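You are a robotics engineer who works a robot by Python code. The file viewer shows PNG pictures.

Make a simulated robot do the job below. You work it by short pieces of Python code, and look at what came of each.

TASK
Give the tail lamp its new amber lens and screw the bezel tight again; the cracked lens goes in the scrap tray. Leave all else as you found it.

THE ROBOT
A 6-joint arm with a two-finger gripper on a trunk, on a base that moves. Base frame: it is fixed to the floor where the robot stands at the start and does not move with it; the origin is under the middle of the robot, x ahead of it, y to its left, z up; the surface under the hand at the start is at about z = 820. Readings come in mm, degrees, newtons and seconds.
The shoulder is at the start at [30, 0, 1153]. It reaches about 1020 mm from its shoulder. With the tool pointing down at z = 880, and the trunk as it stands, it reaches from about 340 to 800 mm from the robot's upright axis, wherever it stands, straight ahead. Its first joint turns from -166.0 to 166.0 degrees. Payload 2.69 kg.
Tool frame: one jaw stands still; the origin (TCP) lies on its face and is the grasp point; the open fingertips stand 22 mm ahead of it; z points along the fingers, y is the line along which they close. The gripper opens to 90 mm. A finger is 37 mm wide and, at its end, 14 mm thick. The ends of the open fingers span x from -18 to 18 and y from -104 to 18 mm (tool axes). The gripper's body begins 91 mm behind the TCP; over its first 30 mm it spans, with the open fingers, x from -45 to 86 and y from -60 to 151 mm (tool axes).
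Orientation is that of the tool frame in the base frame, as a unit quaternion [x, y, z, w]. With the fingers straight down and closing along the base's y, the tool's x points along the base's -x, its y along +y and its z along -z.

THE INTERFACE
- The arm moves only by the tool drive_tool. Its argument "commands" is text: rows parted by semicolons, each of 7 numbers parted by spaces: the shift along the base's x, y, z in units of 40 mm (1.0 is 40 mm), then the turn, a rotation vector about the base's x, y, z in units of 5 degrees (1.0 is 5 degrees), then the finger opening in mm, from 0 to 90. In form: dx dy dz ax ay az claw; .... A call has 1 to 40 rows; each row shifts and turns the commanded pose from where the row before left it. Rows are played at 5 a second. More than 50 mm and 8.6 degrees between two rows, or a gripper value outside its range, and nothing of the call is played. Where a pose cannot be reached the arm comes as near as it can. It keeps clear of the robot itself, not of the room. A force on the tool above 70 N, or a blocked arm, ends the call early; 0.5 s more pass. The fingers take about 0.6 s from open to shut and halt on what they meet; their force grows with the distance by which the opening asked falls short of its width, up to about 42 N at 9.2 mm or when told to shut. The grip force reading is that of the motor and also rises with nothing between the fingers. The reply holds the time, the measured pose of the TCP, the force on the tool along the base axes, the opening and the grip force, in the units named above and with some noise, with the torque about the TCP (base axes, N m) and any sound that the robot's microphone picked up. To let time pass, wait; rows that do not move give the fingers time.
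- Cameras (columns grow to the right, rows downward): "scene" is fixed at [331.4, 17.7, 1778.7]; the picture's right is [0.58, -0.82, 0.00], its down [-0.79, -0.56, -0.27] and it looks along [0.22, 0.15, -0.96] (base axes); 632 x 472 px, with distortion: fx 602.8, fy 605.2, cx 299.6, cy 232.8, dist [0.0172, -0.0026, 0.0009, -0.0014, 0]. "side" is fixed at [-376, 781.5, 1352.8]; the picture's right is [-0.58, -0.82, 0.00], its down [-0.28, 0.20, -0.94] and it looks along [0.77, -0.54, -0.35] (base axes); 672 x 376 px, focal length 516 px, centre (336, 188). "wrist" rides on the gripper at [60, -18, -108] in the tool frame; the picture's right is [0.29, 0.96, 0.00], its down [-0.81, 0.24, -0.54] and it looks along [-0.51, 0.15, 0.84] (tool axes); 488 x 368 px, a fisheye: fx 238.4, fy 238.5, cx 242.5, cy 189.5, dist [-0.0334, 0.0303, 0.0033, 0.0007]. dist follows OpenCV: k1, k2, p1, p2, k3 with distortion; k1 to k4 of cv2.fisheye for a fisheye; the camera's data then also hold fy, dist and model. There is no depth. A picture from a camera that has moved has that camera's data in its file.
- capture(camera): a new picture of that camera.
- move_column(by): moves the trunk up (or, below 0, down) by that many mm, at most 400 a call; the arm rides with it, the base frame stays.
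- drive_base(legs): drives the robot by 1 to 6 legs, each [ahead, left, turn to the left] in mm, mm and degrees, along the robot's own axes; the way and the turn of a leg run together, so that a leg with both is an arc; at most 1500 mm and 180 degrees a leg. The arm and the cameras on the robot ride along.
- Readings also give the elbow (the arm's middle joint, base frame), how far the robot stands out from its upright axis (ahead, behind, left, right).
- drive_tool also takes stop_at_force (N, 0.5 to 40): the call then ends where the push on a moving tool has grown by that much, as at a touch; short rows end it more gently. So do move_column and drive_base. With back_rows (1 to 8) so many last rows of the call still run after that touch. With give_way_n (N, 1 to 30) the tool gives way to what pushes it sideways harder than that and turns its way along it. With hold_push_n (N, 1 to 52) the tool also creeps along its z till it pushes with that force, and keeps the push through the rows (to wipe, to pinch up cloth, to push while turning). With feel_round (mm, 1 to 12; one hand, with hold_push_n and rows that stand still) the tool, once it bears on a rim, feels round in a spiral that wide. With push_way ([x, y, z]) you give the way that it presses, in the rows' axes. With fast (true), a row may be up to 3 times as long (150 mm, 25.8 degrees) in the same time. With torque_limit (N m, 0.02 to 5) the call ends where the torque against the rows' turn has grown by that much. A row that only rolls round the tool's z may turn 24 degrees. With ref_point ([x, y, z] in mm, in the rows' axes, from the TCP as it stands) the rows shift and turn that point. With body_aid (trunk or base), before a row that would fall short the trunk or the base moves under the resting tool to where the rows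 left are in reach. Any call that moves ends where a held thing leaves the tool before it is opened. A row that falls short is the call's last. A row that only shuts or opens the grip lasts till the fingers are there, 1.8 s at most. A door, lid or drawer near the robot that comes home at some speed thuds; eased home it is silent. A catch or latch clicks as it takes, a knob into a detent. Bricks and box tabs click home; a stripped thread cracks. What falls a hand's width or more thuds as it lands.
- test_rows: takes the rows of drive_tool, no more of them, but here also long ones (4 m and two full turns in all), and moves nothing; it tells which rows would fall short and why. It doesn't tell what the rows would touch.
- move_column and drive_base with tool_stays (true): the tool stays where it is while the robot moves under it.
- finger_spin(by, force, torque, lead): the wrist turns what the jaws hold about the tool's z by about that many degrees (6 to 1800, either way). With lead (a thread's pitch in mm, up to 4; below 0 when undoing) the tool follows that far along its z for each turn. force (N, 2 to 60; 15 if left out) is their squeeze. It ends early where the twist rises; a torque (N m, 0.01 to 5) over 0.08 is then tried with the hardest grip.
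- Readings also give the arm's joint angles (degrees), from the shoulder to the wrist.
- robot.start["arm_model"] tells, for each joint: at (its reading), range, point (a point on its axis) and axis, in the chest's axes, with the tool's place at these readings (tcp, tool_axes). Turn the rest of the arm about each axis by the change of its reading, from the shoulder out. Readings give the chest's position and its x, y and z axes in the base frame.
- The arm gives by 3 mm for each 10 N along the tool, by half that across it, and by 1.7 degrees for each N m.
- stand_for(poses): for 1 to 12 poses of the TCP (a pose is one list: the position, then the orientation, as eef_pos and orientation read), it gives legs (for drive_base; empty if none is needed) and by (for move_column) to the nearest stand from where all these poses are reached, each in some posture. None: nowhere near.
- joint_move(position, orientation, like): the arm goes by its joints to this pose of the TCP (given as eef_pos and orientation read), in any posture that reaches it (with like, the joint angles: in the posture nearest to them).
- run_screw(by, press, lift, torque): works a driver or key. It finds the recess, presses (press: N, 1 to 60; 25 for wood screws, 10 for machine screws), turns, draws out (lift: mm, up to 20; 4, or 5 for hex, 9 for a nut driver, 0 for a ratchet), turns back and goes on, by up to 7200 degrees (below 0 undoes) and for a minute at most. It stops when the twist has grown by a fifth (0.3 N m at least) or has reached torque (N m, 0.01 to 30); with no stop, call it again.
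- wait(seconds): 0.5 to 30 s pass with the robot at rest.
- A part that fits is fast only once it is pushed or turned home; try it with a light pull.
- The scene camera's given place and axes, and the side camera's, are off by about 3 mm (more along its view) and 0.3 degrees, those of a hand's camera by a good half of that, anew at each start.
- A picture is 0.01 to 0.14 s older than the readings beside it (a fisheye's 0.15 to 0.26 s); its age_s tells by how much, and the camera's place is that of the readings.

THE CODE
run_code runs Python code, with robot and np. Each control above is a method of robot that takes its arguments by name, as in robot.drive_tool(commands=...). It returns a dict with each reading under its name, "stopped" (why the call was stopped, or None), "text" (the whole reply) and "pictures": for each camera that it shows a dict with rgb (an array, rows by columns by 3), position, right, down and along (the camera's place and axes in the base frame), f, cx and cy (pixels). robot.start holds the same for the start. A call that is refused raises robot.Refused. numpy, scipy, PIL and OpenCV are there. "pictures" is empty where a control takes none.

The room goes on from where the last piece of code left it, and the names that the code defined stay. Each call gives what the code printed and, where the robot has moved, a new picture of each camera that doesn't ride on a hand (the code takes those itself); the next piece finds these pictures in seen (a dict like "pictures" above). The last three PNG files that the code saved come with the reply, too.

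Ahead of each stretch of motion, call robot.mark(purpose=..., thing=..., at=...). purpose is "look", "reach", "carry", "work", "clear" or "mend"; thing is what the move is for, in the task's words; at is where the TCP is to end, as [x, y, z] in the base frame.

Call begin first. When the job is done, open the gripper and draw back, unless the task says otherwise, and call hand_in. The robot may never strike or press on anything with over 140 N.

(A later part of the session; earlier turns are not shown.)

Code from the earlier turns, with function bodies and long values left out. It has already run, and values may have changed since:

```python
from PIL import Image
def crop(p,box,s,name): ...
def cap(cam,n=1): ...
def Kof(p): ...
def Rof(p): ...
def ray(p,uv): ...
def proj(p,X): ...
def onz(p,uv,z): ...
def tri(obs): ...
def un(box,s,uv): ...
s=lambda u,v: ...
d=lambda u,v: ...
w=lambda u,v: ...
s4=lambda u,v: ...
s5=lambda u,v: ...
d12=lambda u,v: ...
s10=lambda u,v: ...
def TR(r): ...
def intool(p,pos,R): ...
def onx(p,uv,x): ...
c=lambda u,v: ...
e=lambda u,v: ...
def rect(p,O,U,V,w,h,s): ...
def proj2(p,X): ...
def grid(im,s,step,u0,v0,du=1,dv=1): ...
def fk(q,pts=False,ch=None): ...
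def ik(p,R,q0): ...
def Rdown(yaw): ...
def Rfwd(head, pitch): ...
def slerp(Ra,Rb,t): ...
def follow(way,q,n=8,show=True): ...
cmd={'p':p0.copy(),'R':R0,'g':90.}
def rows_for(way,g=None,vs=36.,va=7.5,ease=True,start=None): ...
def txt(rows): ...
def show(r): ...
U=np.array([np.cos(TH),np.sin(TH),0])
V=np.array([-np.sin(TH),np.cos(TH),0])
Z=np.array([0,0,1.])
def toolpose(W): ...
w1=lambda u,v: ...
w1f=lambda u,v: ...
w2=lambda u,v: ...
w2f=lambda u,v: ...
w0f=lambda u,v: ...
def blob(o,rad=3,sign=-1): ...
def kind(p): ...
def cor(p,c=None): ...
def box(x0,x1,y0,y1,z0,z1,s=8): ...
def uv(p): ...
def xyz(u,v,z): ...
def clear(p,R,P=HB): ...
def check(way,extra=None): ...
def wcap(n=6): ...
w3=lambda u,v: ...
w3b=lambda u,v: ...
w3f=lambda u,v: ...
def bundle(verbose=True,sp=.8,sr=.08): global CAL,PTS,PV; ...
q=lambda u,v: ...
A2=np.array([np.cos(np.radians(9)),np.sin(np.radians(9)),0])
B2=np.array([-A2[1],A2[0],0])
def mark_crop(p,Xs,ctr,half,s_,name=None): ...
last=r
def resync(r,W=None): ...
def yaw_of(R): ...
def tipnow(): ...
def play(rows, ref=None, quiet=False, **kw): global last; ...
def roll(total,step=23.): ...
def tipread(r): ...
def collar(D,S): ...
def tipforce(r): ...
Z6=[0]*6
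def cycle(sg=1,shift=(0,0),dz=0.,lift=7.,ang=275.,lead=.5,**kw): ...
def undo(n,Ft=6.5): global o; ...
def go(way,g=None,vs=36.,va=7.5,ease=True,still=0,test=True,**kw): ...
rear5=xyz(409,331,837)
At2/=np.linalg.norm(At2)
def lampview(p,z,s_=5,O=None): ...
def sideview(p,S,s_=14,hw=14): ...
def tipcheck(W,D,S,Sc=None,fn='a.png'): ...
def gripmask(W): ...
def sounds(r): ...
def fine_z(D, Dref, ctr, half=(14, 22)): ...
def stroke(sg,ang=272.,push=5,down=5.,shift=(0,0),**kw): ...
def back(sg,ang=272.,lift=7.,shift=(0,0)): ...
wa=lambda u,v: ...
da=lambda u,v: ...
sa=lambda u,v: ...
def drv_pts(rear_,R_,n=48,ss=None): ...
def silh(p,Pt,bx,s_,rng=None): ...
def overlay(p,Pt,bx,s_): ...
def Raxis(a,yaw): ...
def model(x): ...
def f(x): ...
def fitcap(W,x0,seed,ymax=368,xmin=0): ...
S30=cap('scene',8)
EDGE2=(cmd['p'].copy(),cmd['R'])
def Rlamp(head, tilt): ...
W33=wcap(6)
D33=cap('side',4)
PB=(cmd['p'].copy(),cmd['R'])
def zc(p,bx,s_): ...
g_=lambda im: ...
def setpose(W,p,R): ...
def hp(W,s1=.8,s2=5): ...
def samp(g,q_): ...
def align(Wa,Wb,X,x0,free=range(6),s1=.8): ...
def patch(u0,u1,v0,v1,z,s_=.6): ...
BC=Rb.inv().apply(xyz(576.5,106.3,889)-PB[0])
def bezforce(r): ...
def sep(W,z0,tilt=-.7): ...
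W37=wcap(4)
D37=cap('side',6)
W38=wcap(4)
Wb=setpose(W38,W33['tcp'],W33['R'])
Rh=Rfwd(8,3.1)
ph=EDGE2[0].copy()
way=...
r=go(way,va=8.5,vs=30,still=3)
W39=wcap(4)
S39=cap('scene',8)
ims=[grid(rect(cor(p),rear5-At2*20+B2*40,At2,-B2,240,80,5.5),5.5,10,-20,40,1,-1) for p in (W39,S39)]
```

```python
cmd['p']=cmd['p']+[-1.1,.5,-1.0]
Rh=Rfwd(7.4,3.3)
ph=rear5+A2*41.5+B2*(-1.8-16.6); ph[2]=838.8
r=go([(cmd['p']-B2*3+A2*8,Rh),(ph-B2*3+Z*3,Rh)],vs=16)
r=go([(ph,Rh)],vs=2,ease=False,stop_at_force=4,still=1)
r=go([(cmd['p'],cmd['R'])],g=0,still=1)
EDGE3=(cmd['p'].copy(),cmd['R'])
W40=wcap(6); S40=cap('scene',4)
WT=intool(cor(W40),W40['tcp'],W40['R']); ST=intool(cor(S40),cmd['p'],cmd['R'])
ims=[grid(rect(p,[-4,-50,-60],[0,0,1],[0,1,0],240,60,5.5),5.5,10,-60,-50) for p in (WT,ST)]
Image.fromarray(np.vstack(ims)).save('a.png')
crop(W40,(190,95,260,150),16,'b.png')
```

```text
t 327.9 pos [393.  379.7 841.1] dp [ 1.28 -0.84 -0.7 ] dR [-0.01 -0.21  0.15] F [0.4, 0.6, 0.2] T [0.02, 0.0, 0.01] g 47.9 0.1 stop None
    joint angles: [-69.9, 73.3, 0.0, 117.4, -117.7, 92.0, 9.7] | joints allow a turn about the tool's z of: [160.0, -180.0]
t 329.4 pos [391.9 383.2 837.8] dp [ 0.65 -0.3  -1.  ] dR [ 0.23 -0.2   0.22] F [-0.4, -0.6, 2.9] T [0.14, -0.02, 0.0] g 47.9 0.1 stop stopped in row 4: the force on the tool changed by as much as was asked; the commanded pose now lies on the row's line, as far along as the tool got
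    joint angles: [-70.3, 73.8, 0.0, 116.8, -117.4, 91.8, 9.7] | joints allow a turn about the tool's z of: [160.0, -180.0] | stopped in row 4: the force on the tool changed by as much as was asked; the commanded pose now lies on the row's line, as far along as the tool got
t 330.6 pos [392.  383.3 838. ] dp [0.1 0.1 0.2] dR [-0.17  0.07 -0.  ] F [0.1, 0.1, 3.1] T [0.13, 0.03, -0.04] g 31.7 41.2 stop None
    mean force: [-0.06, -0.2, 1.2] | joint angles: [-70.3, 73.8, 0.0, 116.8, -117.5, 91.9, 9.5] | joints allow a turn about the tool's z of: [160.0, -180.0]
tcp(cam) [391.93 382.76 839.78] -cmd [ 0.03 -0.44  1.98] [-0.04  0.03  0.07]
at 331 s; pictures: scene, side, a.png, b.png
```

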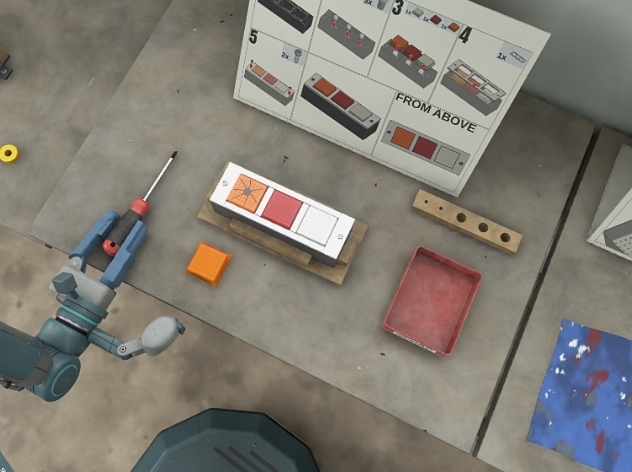

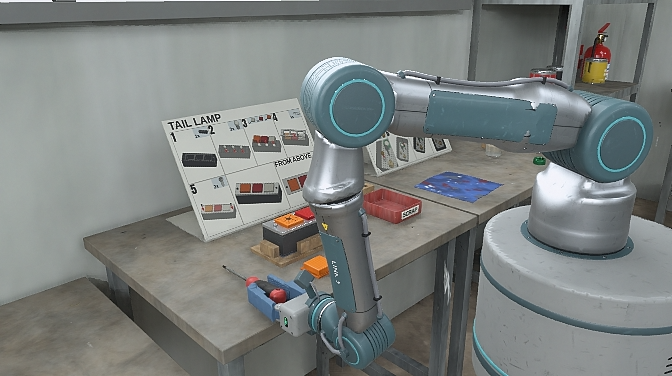

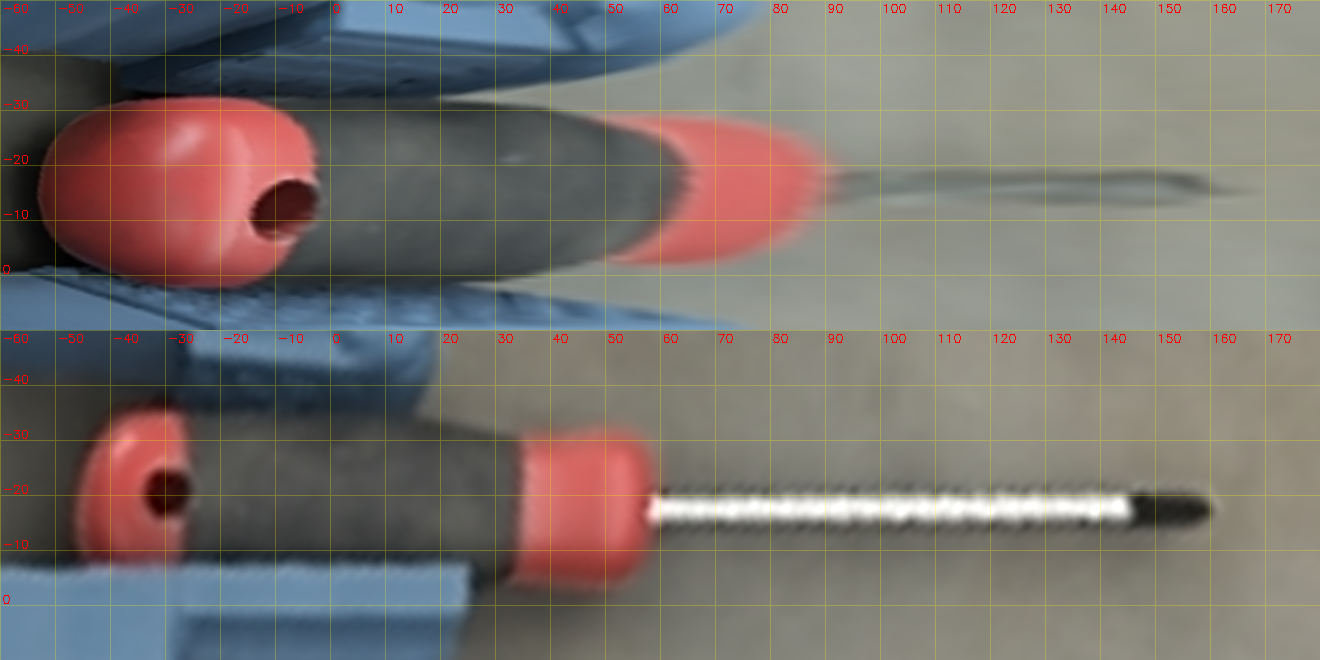

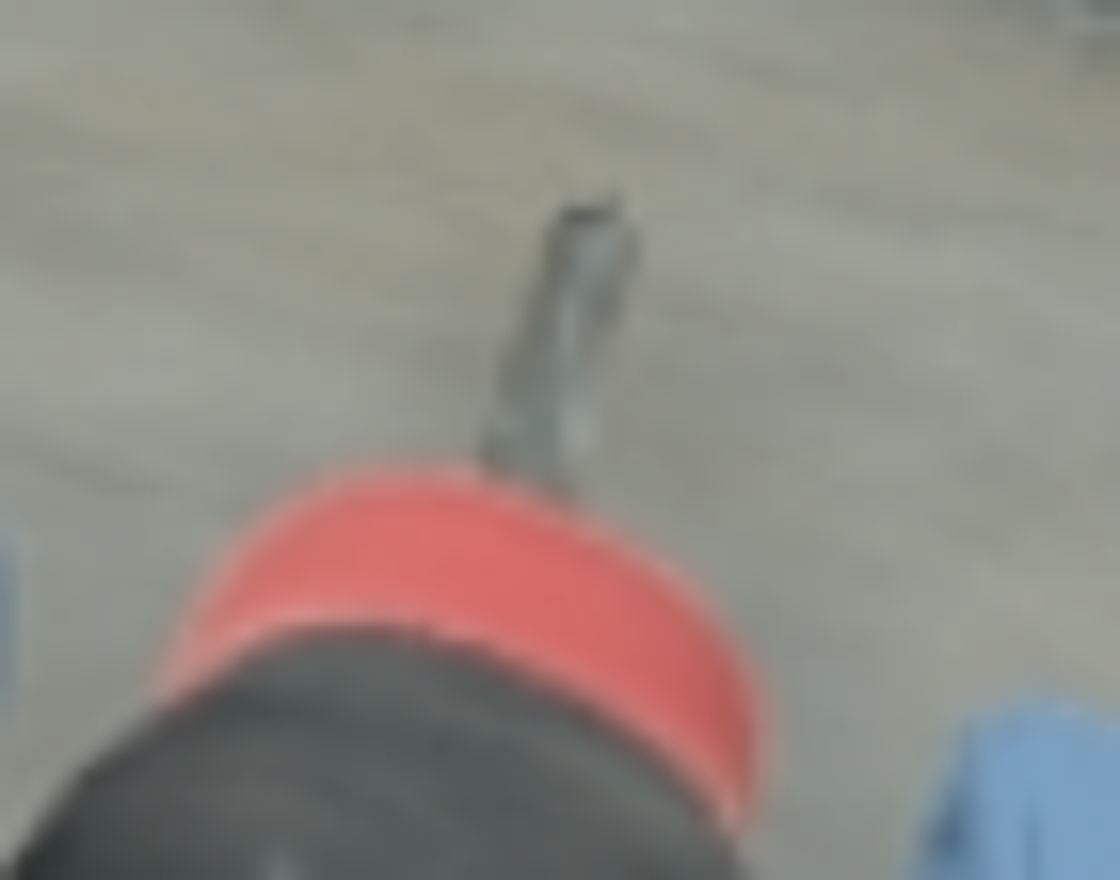

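```python
resync(last,W40)
TIP=onz(WT,un((190,95),16,(598,214)),159.5); print(TIP); TIP[1]+=1.0
DRVP=np.array([[TIP[0],TIP[1],z_] for z_ in np.linspace(60,160,15)])
SL=PTS['scrL']-U*.4+V*.2; SR=PTS['scrR']+U*.6-V*.3
Rs=Rdown(-80)
ps=np.r_[SR[:2],904]-Rs.apply(TIP)
way=[(ph+Z*60,Rfwd(8,6)),([430,360,1040],Rfwd(0,45)),([500,300,1100],Rfwd(-55,78)),([560,170,1100],Rdown(10)),(ps+Z*18,Rs),(ps,Rs)]
check(way,DRVP)
robot.mark(purpose='mend',thing='right bezel screw, last thread',at=ps.tolist())
r=go(way,va=8.5,still=3)
W41=wcap(8); D41=cap('side',8)
tipcheck(W41,D41,np.r_[SR[:2],895]); print(gripmask(W41))
```

```text
[ -4.44 -16.   159.5 ]
body {'table': 26, 'lamp': 181, 'fix': 163, 'newlens': 80, 'tray': 278, 'block': 314}
fingers {'table': -1, 'lamp': 102, 'fix': 80, 'newlens': 104, 'tray': 208, 'block': 226}
held {'table': 5, 'lamp': 4, 'fix': 48, 'newlens': 125, 'tray': 120, 'block': 147}
[391. 383. 899.] [ -70.   63.    0.  124. -119.   87.    6.] min|q6| 87.0 q7 6.0 9.0
[ 430.  360. 1040.] [-57.  24.   0. 125. -86.  36. -47.] min|q6| 36.0 q7 -47.0 4.0
[ 500.  300. 1100.] [-38.  27.   0.  95. -14.  59. -80.] min|q6| 36.0 q7 -80.0 -55.0
[ 560.  170. 1100.] [-18.  27.   0.  95.   0.  59.   8.] min|q6| 59.0 q7 -69.0 8.0
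[ 582.  111. 1082.] [-11.  29.   0.  94.   0.  57.  91.] min|q6| 57.0 q7 18.0 91.0
[ 582.  111. 1064.] [-11.  30.   0.  95.   0.  55.  91.] min|q6| 55.0 q7 91.0 91.0
t 339.6 pos [ 582.4  110.8 1064.1] dp [0.13 0.2  0.6 ] dR [-0.16 -0.01  0.23] F [-0.4, 0.9, -1.7] T [0.04, -0.05, 0.01] g 31.7 40.9 stop None
    mean force: [0.14, 0.14, -0.92] | joint angles: [-11.4, 29.1, 0.0, 96.2, -0.1, 54.6, 91.2] | joints allow a turn about the tool's z of: [80.0, -260.0]
tcp(cam) [ 583.58  110.94 1064.63] -cmd [1.31 0.35 1.13] [-0.09  0.1   0.13]
tip by cam [569.31 103.7  905.17] cmd [568.27 103.62 904.  ]
box (np.int64(212), np.int64(91), np.int64(242), np.int64(121)) 16
box (np.int64(324), np.int64(181), np.int64(354), np.int64(211)) 16
[ 20.    98.84  58.   133.  ]
at 340 s; pictures: scene, side, a.png
```

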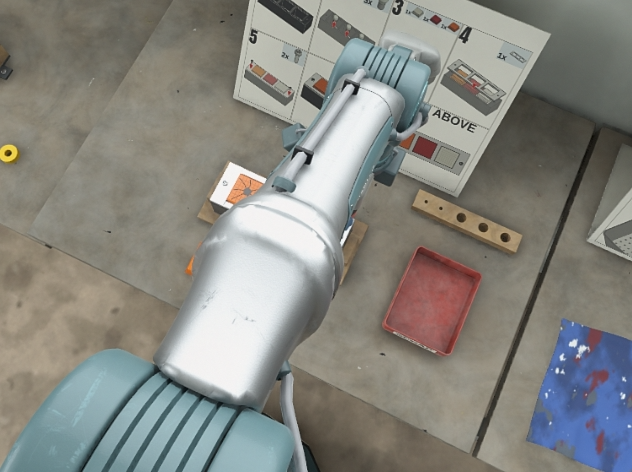

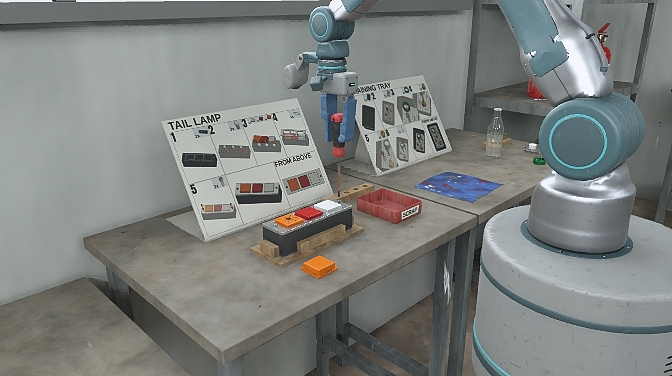

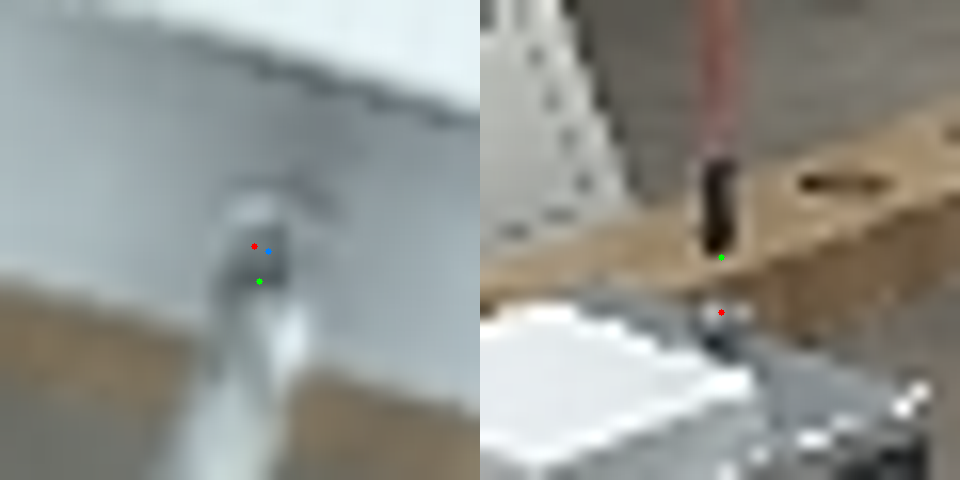

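```python
r=play([[-.2,-.3,-5,0,0,0],[0,0,-4,0,0,0]],quiet=True)
r=play([Z6]+[[0,0,0,0,0,4]]*37+[Z6]*2,hold_push_n=2,torque_limit=.15); print(tipforce(r),tipread(r),yaw_of(TR(r)[1]))
W42=wcap(4); D42=cap('side',6); print(gripmask(W42))
tipcheck(W42,D42,np.r_[SR[:2],895])
```

```text
t 348.3 pos [ 555.   106.4 1052.6] dp [ 2.51  1.57 -1.9 ] dR [ -0.16   0.03 -10.51] F [0.1, -1.1, -2.0] T [-0.17, 0.0, -0.03] g 31.7 41.8 stop stopped in row 37: the torque grew by the amount asked; the commanded pose is now the measured one
    joint angles: [-11.7, 26.5, 0.0, 102.6, -0.3, 50.7, -45.6] | joints allow a turn about the tool's z of: [210.0, -120.0] | stopped in row 37: the torque grew by the amount asked; the commanded pose is now the measured one
STOP stopped in row 37: the torque grew by the amount asked; the commanded pose is now the measured one
[ 0.19 -1.13 -0.9 ] [569.59 101.85 893.97] 57.4861328365042
tcp(cam) [ 554.15  106.91 1054.31] -cmd [-0.42  0.25  0.86] [-0.02 -0.04 -0.01]
[  3.  99.  56. 132.]
tip by cam [569.27 102.05 894.83] cmd [569.59 101.85 893.97]
box (np.int64(214), np.int64(94), np.int64(244), np.int64(124)) 16
box (np.int64(324), np.int64(181), np.int64(354), np.int64(211)) 16
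at 348 s; pictures: scene, side, a.png
```

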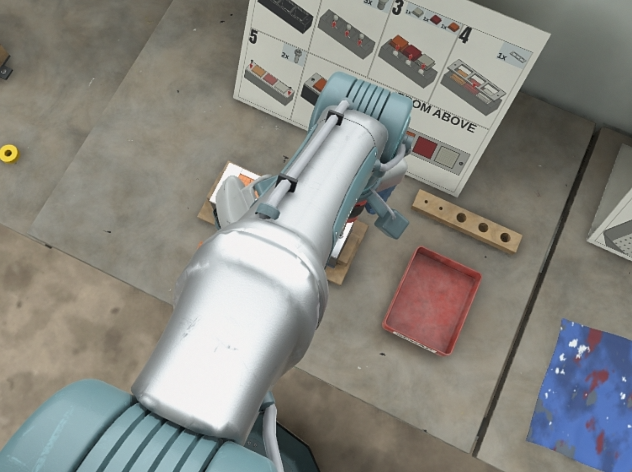

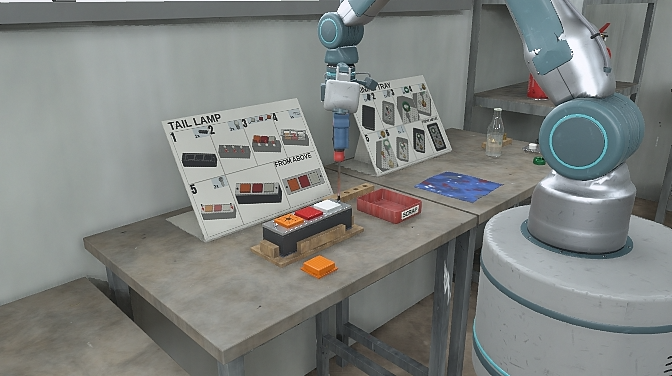

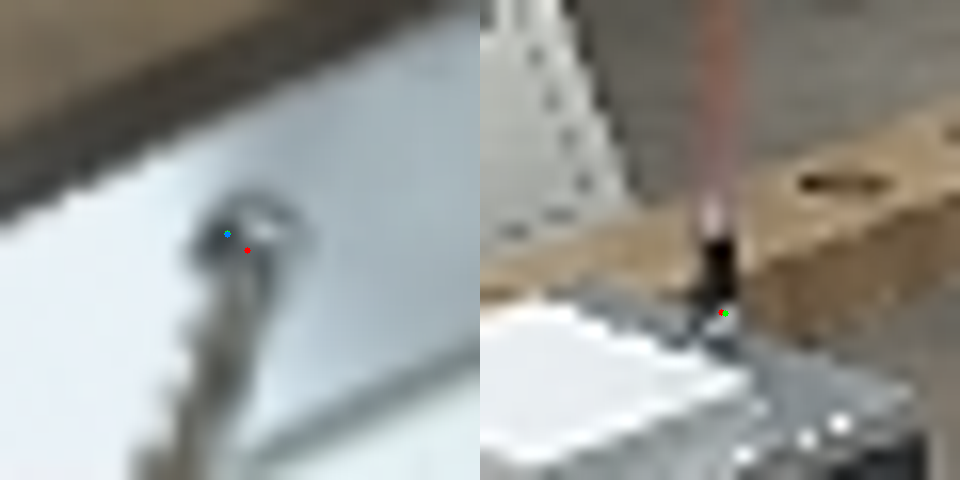

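```python
for i in range(5):
    r=play([[0,-.3 if i==0 else 0,-.3 if i<2 else 0,0,0,1.5],Z6,Z6],quiet=True)
    print(r['t'],'yaw',round(yaw_of(TR(r)[1]),2),'T',r['ft_torque'],tipforce(r),tipread(r),r['gripper_width'],sounds(r))
    if abs(r['ft_torque'][2])>.25: break
W43=wcap(4); D43=cap('side',6); print(gripmask(W43))
tipcheck(W43,D43,np.r_[SR[:2],895])
```

```text
349.2 yaw 58.41 T [-0.16, -0.06, -0.24] [ 0.36 -1.    1.31] [569.46 103.32 893.51] 31.7 []
350.0 yaw 58.82 T [-0.1, -0.1, -0.8] [ 0.52 -0.6   2.17] [570.08 103.15 893.43] 31.7 []
tcp(cam) [ 554.46  106.92 1053.41] -cmd [0.11 1.36 0.55] [ 0.38  0.04 -1.71]
[  5.35  99.    56.   132.  ]
tip by cam [569.48 103.5  893.88] cmd [569.59 101.55 893.37]
box (np.int64(214), np.int64(93), np.int64(244), np.int64(123)) 16
box (np.int64(324), np.int64(181), np.int64(354), np.int64(211)) 16
at 350 s; pictures: scene, side, a.png
```

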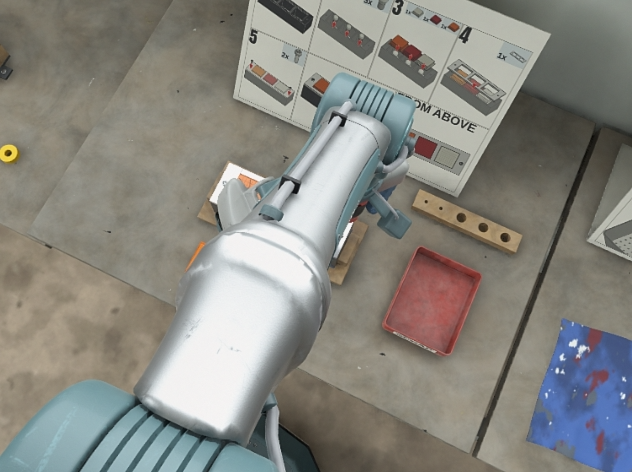

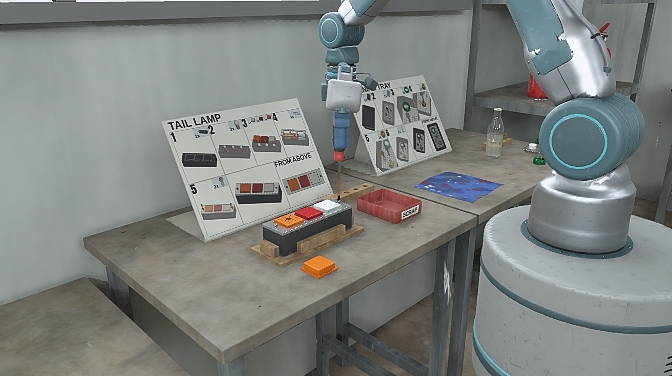

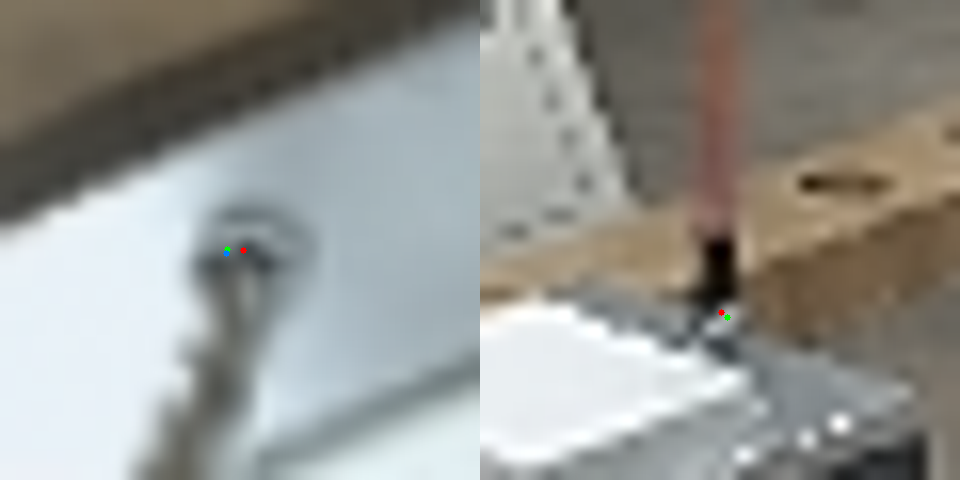

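```python
for i in range(5):
    r=play([[0,0,.45,0,0,0],Z6,Z6],quiet=True)
    print(r['t'],'yaw',round(yaw_of(TR(r)[1]),2),'T',r['ft_torque'],tipforce(r),tipread(r),r['gripper_width'],sounds(r))
    if abs(r['ft_torque'][2])<.1 or tipforce(r)[2]<-1.3: break
W43=wcap(4); D43=cap('side',6); print(gripmask(W43))
tipcheck(W43,D43,np.r_[SR[:2],895])
```

```text
350.7 yaw 58.82 T [-0.12, -0.01, -0.87] [-0.06 -0.72  2.39] [570.09 103.11 893.45] 31.7 []
351.9 yaw 59.75 T [-0.14, -0.07, -0.85] [ 0.61 -0.92 -0.74] [569.99 102.03 893.09] 31.7 []
352.6 yaw 59.75 T [-0.19, -0.02, -0.9] [ 0.34 -1.25 -1.18] [570.   102.21 893.1 ] 31.7 []
353.3 yaw 59.75 T [-0.14, -0.05, -0.89] [ 0.52 -0.93 -1.06] [570.   102.17 893.1 ] 31.7 []
354.1 yaw 61.49 T [-0.14, -0.04, -0.02] [ 0.51 -0.95 -1.65] [569.92 104.02 896.32] 31.7 []
tcp(cam) [ 553.6   106.59 1056.29] -cmd [-0.74  1.03  1.19] [ 0.45 -0.39  0.79]
[ 19.  99.  55. 131.]
tip by cam [569.99 104.04 896.89] cmd [569.59 101.55 895.62]
box (np.int64(214), np.int64(92), np.int64(244), np.int64(122)) 16
box (np.int64(324), np.int64(181), np.int64(354), np.int64(211)) 16
at 354 s; pictures: scene, side, a.png
```

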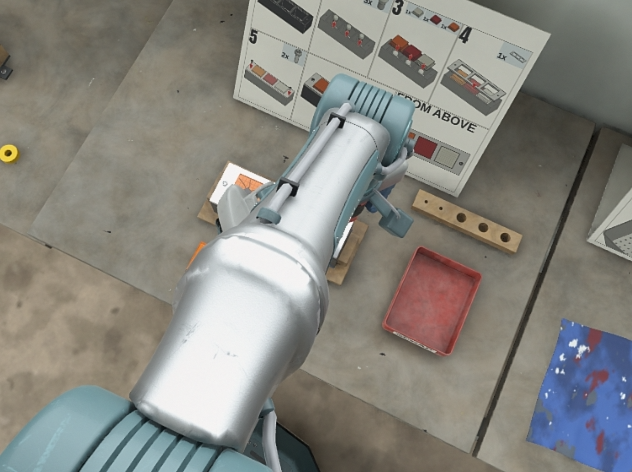

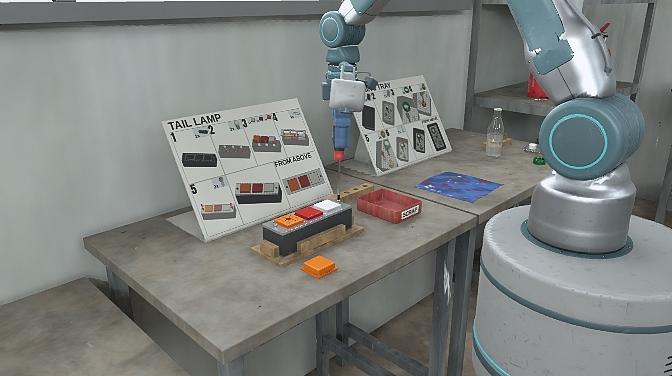

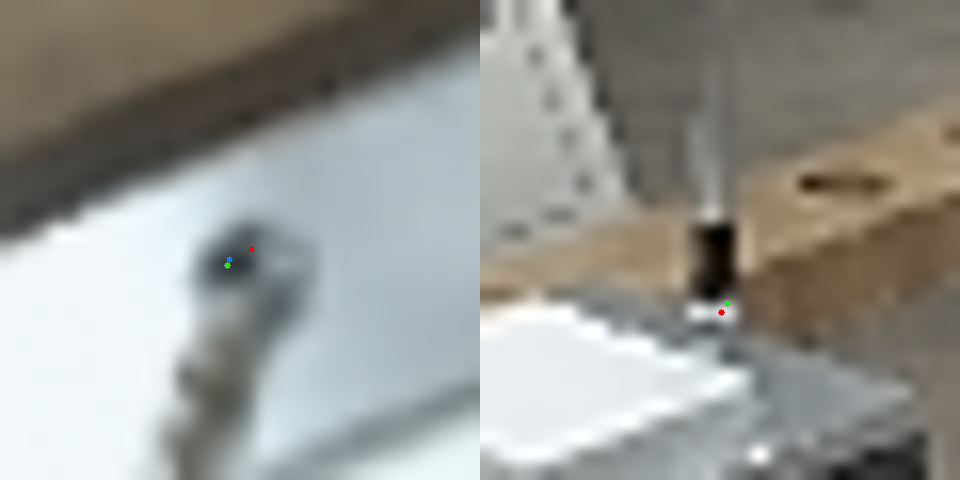

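```python
Image.fromarray(np.hstack([grid(zc(D,(324,184,356,224),14),14,4,324,184) for D in (D41,D42,D43)])).save('a.png')
print(last['text'])
```

```text
t: 354.1
eef_pos: [553.9, 106.5, 1055.2]
orientation: [-0.511, 0.859, 0.001, 0.003]
contact_force: [0.2, -0.6, -1.2]
mean force: [0.06, -1.09, -2.75]
ft_torque: [-0.14, -0.04, -0.02]
gripper_width: 31.7
finger_force: 42.1
joint angles: [-11.4, 26.1, 0.0, 103.0, 0.2, 50.4, -50.1]
elbow: [242.1, 42.0, 1498.8]
joints allow a turn about the tool's z of: [220.0, -120.0]
trunk travel left (down, up): [-222.0, 318.0]
robot x, y, heading: [2.4, 1.8, -0.2]
stands out: [617.0, 270.0, 270.0, 270.0]
chest position: [3.0, 0.2, 1152.0]
chest axes: [[1.0, 0.0001, -0.003], [-0.0001, 1.0, -0.0004], [0.003, 0.0004, 1.0]]
at 354 s; pictures: a.png
```

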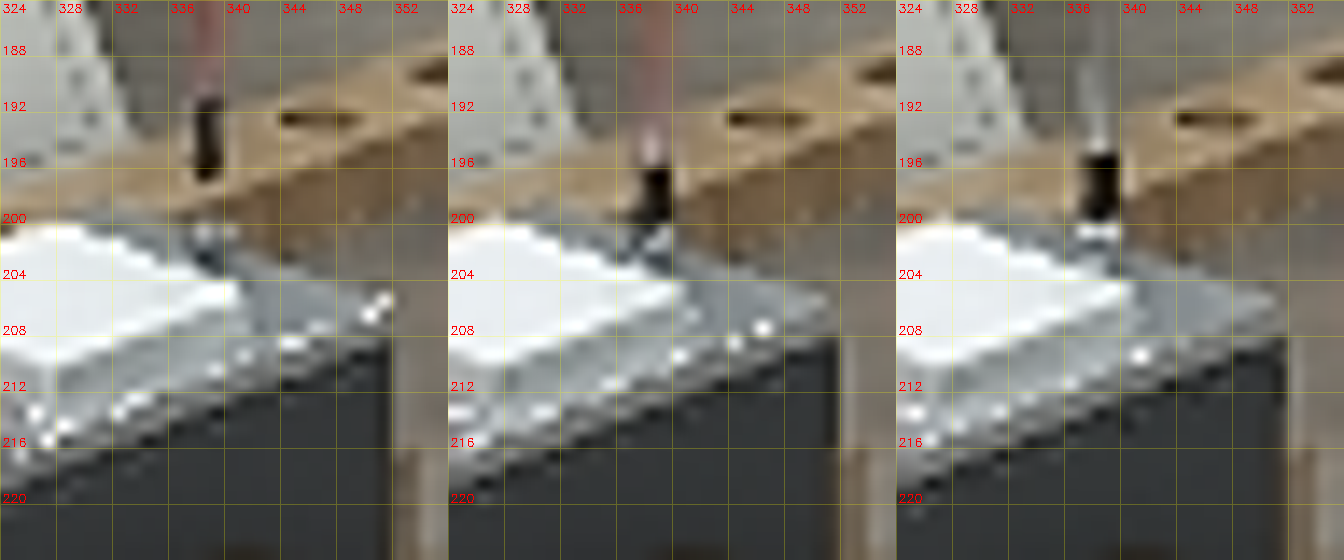

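```python
r=play([[.3,-.6,-1.9,0,0,0],Z6,Z6],quiet=True); print(r['ft_torque'],tipforce(r),tipread(r))
r=play([[0,0,0,0,0,3]]*5+[[0,0,0,0,0,5]]*8+[Z6]*2,torque_limit=.15,quiet=True); print(r['t'],'yaw',round(yaw_of(TR(r)[1]),2),'T',r['ft_torque'],tipforce(r),tipread(r),r['gripper_width'],sounds(r))
W44=wcap(4); D44=cap('side',6); print(gripmask(W44))
Image.fromarray(np.hstack([grid(zc(D,(324,184,356,224),14),14,4,324,184) for D in (D42,D43,D44)])).save('b.png')
tipcheck(W44,D44,np.r_[SR[:2],895])
```

```text
[0.05, -0.02, 0.04] [0.09 0.32 1.49] [569.56 103.96 894.12]
357.9 yaw 115.16 T [0.13, -0.13, 0.0] [0.77 0.77 1.74] [569.68 104.09 893.23] 31.7 []
tcp(cam) [ 557.77   91.94 1053.68] -cmd [-0.09  1.18  0.48] [ 0.59  0.25 -0.4 ]
[ 20.  98.  55. 125.]
tip by cam [569.18 103.69 894.26] cmd [569.89 100.95 893.72]
box (np.int64(213), np.int64(94), np.int64(243), np.int64(124)) 16
box (np.int64(324), np.int64(181), np.int64(354), np.int64(211)) 16
at 358 s; pictures: scene, side, b.png, a.png
```

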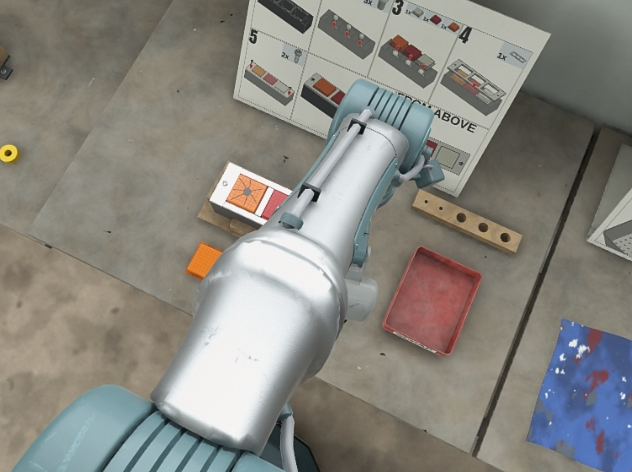

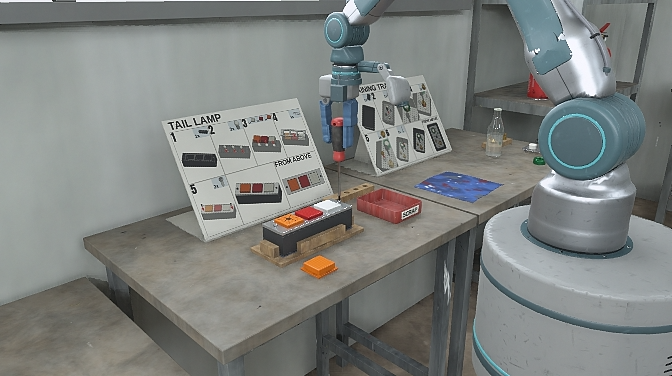

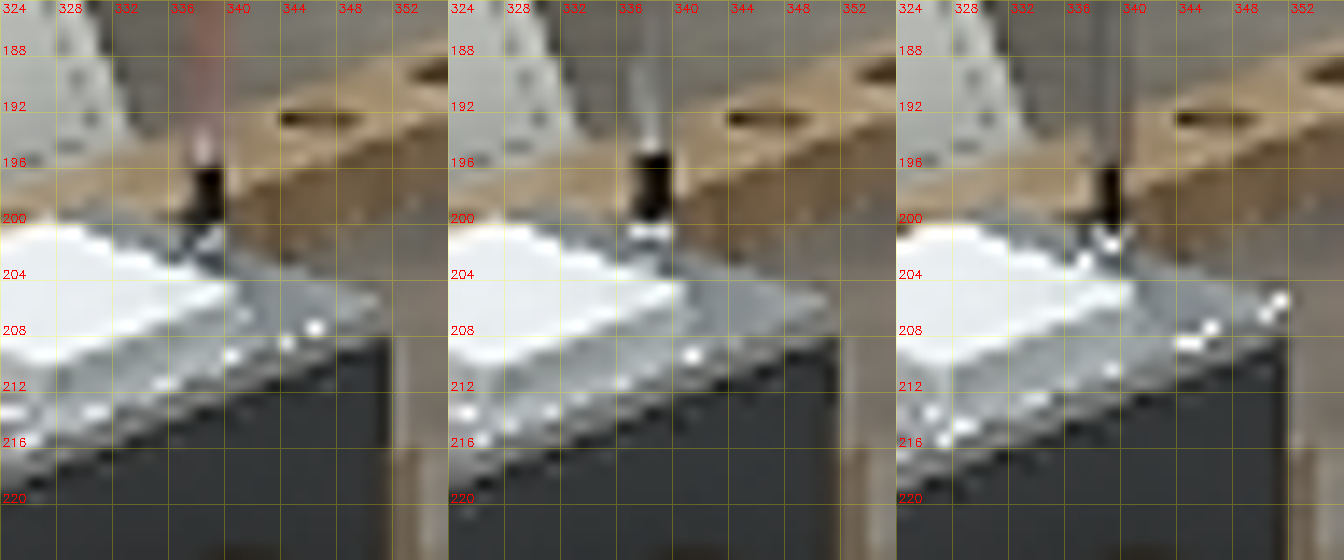

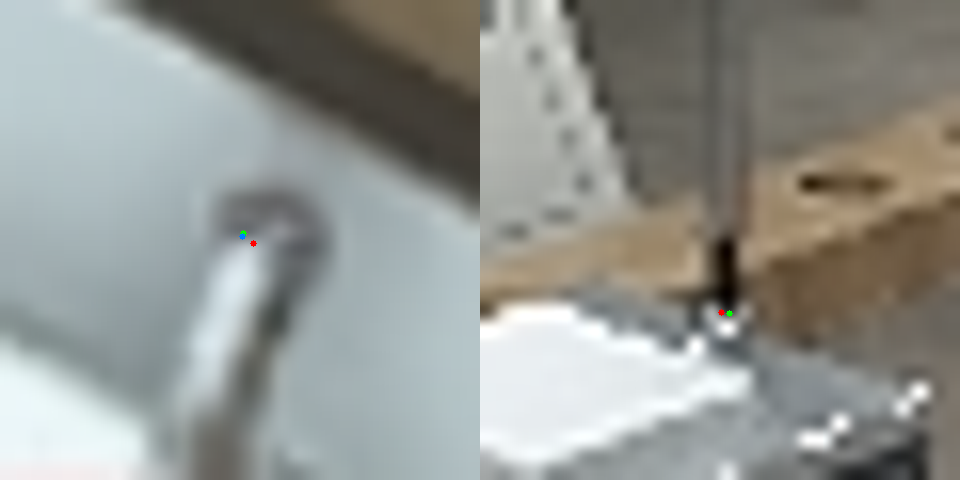

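```python
Rh=Rfwd(8.5,3.2); ph=EDGE3[0]+A2*2; ph[2]=839
robot.mark(purpose='carry',thing='screwdriver to the bench edge',at=ph.tolist())
r=go([(cmd['p']+Z*10+[.5,.5,0],cmd['R'])],vs=4,stop_at_force=6)
resync(r)
way=[(cmd['p']+Z*30,cmd['R']),([520,270,1105],Rdown(125)),([490,335,1095],Rfwd(-40,75)),([430,365,1035],Rfwd(0,45)),(ph+Z*60,Rfwd(9,6)),(ph+Z*5,Rh)]
if not r['stopped']:
    r=go(way,va=8.5,vs=30)
    resync(r)
    r=go([(np.r_[cmd['p'][:2],837],Rh)],vs=1.5,ease=False,stop_at_force=2.5)
    resync(r)
    robot.mark(purpose='clear',thing='screwdriver',at=(cmd['p']+Z*50).tolist())
    r=go([(cmd['p']+Z*.7,cmd['R'])],g=46)
    EDGE2=(cmd['p'].copy(),cmd['R'])
S45=cap('scene',8)
Image.fromarray(np.vstack([lampview(S39,889),lampview(S45,889)])).save('a.png')
```

```text
t 359.1 pos [ 558.1   92.4 1062.1] dp [-0.26  1.14 -1.11] dR [ 0.54  0.41 -0.47] F [0.8, 0.5, -1.6] T [0.01, -0.01, -0.01] g 31.7 42.0 stop None
    joint angles: [-9.8, 26.0, 0.0, 101.9, 0.4, 52.2, -105.5] | joints allow a turn about the tool's z of: [270.0, -60.0]
t 364.2 pos [392.1 384.3 841.5] dp [-1.78  0.79 -2.5 ] dR [-0.23 -0.13  0.27] F [0.7, 0.4, -1.1] T [-0.02, 0.02, 0.04] g 31.7 41.7 stop None
    joint angles: [-70.0, 73.3, 0.0, 117.5, -118.8, 92.2, 9.3] | joints allow a turn about the tool's z of: [160.0, -180.0]
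t 365.6 pos [392.9 384.9 838.7] dp [1.   0.44 1.7 ] dR [-0.24 -0.13  0.11] F [-0.3, 0.3, -1.2] T [-0.05, 0.01, 0.0] g 31.7 41.0 stop stopped in row 4: the force on the tool changed by as much as was asked; the commanded pose now lies on the row's line, as far along as the tool got
    joint angles: [-69.8, 73.6, 0.0, 117.1, -118.9, 92.1, 9.3] | joints allow a turn about the tool's z of: [160.0, -180.0] | stopped in row 4: the force on the tool changed by as much as was asked; the commanded pose now lies on the row's line, as far along as the tool got
t 366.1 pos [393.3 386.2 840.6] dp [0.01 1.84 0.73] dR [-0.12  0.17  0.09] F [-0.4, -0.8, 1.4] T [0.02, -0.05, -0.03] g 45.6 0.1 stop None
    joint angles: [-69.9, 73.5, 0.0, 117.2, -118.9, 92.0, 9.2] | joints allow a turn about the tool's z of: [160.0, -180.0]
at 366 s; pictures: scene, side, a.png
```

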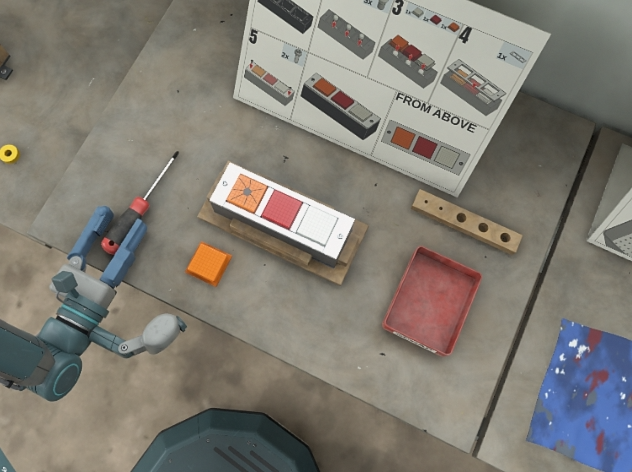

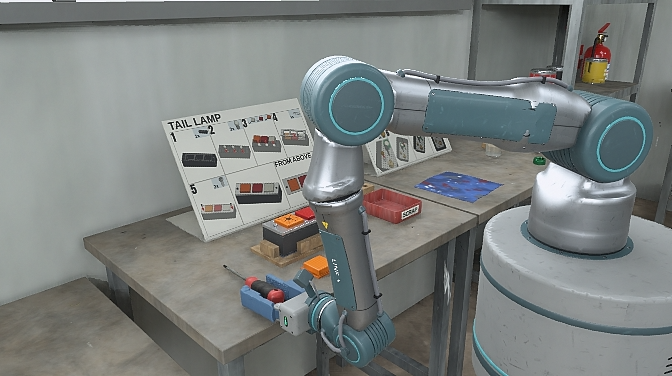

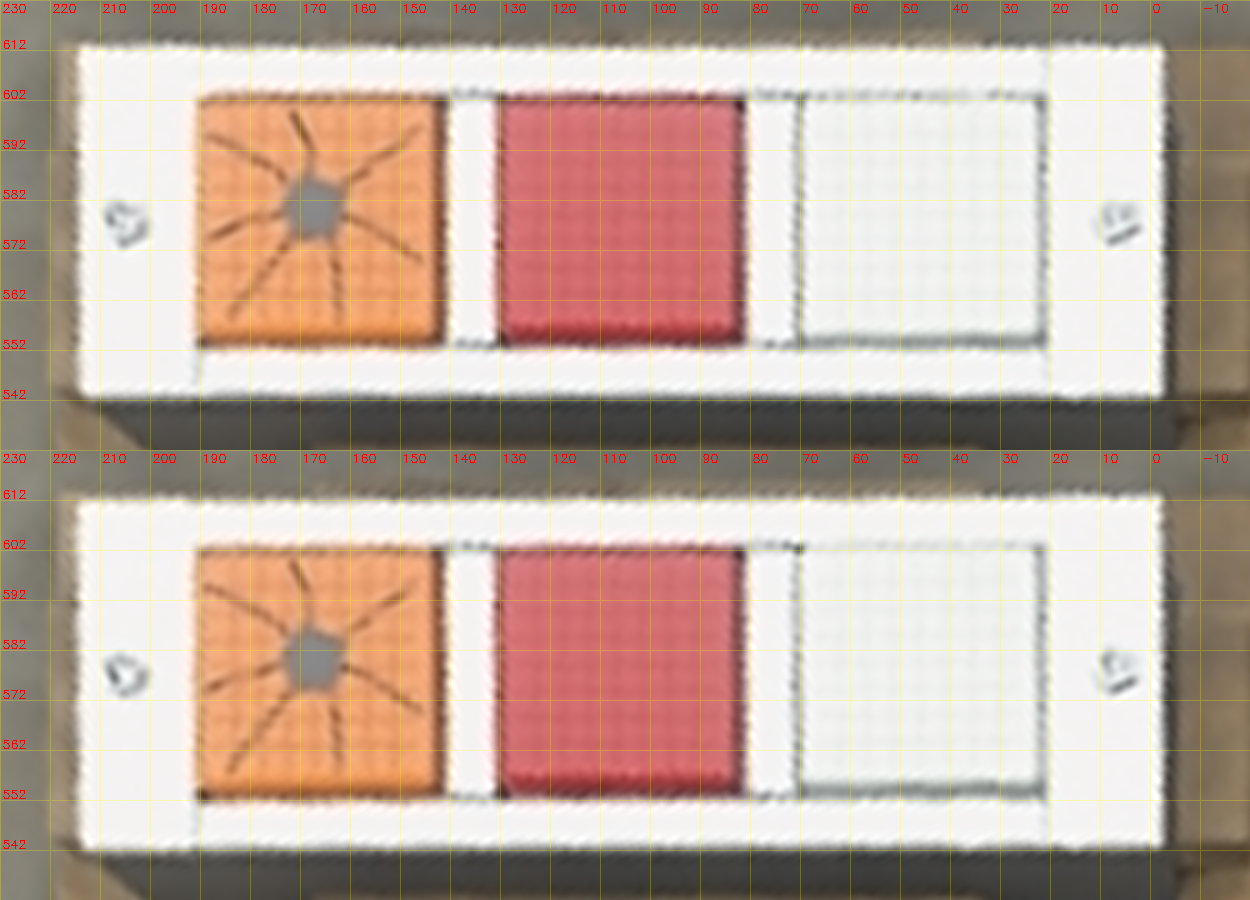

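```python
LH=9.9; Rb=Rlamp(LH,9.3)
pb=xyz(542.3,105.9,889)-Rb.apply([0,0,9])
preb=pb+Z*28-U*5
way=[(cmd['p']-B2*4+Z*2,cmd['R']),(cmd['p']-B2*4+Z*50,cmd['R']),([430,340,950],Rfwd(0,45)),([500,200,965],Rfwd(-50,85)),(preb+Z*10,Rb),(preb,Rb)]
r=go(way[:1],vs=4)
robot.mark(purpose='reach',thing='bezel',at=pb.tolist())
r=go([way[1]+(46,)]+[w_+(80,) for w_ in way[2:]],va=8.5,vs=30)
resync(r)
r=go([(pb-U*4.5,Rb)],vs=12,still=2)
W46=wcap(6)
Image.fromarray(lampview(W46,889)).save('a.png')
```

```text
t 366.8 pos [394.1 380.6 841.9] dp [0.18 0.19 0.03] dR [-0.11  0.09  0.25] F [-0.7, 0.5, -0.2] T [-0.01, -0.01, 0.04] g 45.6 0.1 stop None
    joint angles: [-69.6, 73.2, 0.0, 118.2, -119.2, 92.3, 9.7] | joints allow a turn about the tool's z of: [160.0, -180.0]
t 371.2 pos [515.  194.6 926.1] dp [ 1.79 -0.57  0.22] dR [-0.12  0.38  0.04] F [0.0, 0.6, -0.5] T [0.01, 0.0, 0.01] g 79.5 0.0 stop None
    joint angles: [-21.1, 40.9, 0.0, 101.1, 2.5, 47.3, -80.7] | joints allow a turn about the tool's z of: [250.0, -90.0]
t 372.4 pos [512.4 196.  896.8] dp [-1.3   0.75 -1.08] dR [-0.22 -0.28  0.13] F [-0.1, 0.3, -0.6] T [0.01, 0.02, -0.01] g 79.5 0.1 stop None
    mean force: [-0.07, 0.17, 0.14] | joint angles: [-21.4, 43.5, 0.0, 101.7, 2.2, 43.5, -80.2] | joints allow a turn about the tool's z of: [250.0, -90.0]
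tcp(cam) [512.45 195.48 898.08] -cmd [-1.25  0.23  0.2 ] [-0.16 -0.26  0.12]
at 372 s; pictures: scene, side, a.png
```

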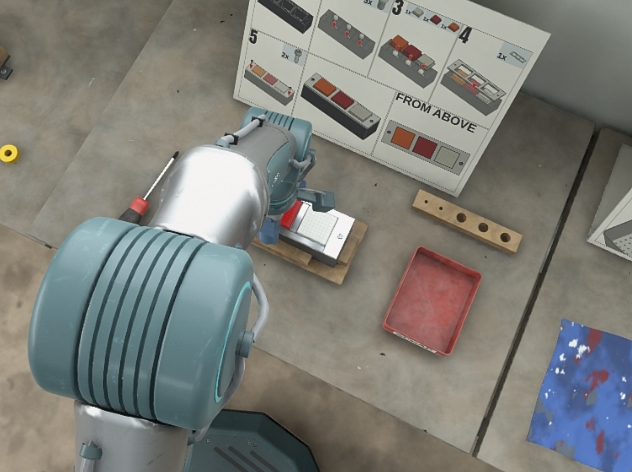

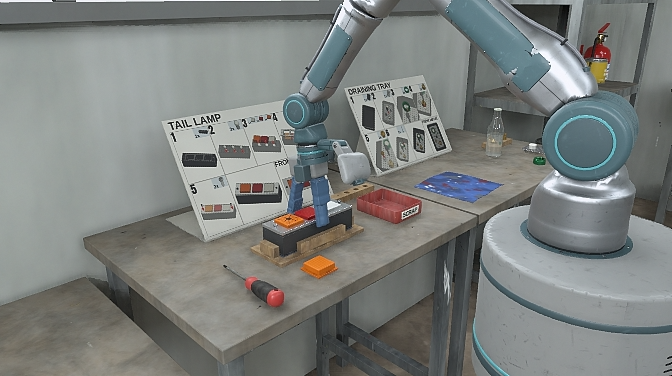

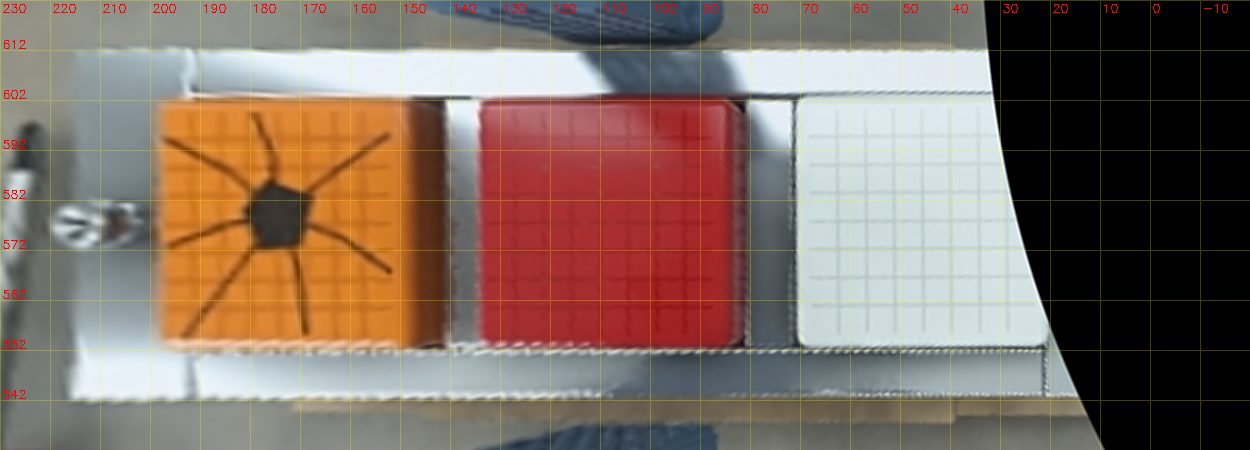

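```python
resync(last,W46)
r=go([(cmd['p']+U*6.8,Rb)],vs=3,ease=False,still=1)
r=go([(cmd['p'],Rb)],g=62,still=3); print(bezforce(r))
W47=wcap(6); D47=cap('side',4); PB=(cmd['p'].copy(),cmd['R'])
robot.mark(purpose='carry',thing='bezel with its screws',at=xyz(674,-197,853).tolist())
f_,t_=bezforce(r)
r=play([np.r_[(U*f_[0]+V*f_[1])*.25+Z*1.2,0,0,t_[2]*1.5]]+[np.r_[Z*1.5,0,0,0]]*4+[Z6]*3,ref=BC,stop_at_force=5,quiet=True); print(bezforce(r),sounds(r))
W48=wcap(4); D48=cap('side',4)
crop(D48,(255,160,365,260),9,'b.png'); sep(W48,-7,0)
```

```text
t 373.7 pos [518.6 197.2 897.7] dp [-0.53  0.32  0.26] dR [ 0.03  0.07 -0.46] F [0.6, -0.4, 0.3] T [0.0, 0.03, 0.0] g 79.5 0.0 stop None
    joint angles: [-21.0, 44.1, 0.0, 100.3, 2.8, 44.5, -80.7] | joints allow a turn about the tool's z of: [250.0, -90.0]
t 375.0 pos [520.5 196.6 897.7] dp [ 1.37 -0.28  0.26] dR [ 0.03  0.07 -0.46] F [0.7, -1.0, 0.7] T [-0.03, -0.05, 0.06] g 69.2 30.6 stop None
    mean force: [0.5, 0.2, 0.18] | joint angles: [-21.1, 44.1, 0.0, 100.2, 2.8, 44.6, -80.6] | joints allow a turn about the tool's z of: [250.0, -90.0]
(array([0.53, 0.11, 0.18]), array([-0.04, -0.03,  0.06]))
tcp(cam) [519.73 197.63 899.03] -cmd [0.6  0.74 1.59] [ 0.13 -0.02 -0.44]
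(array([-0.07,  0.04, -4.47]), array([-0.03,  0.01,  0.02])) []
tcp(cam) [520.16 197.71 903.91] -cmd [ 0.9   0.82 -0.73] [ 0.01  0.35 -0.52]
lamp rel. hand [-0.29 -1.13 -1.15 -0.12 -0.56  0.46] 0.14 gap R 0.94 gap L 1.36
at 377 s; pictures: scene, side, b.png
```

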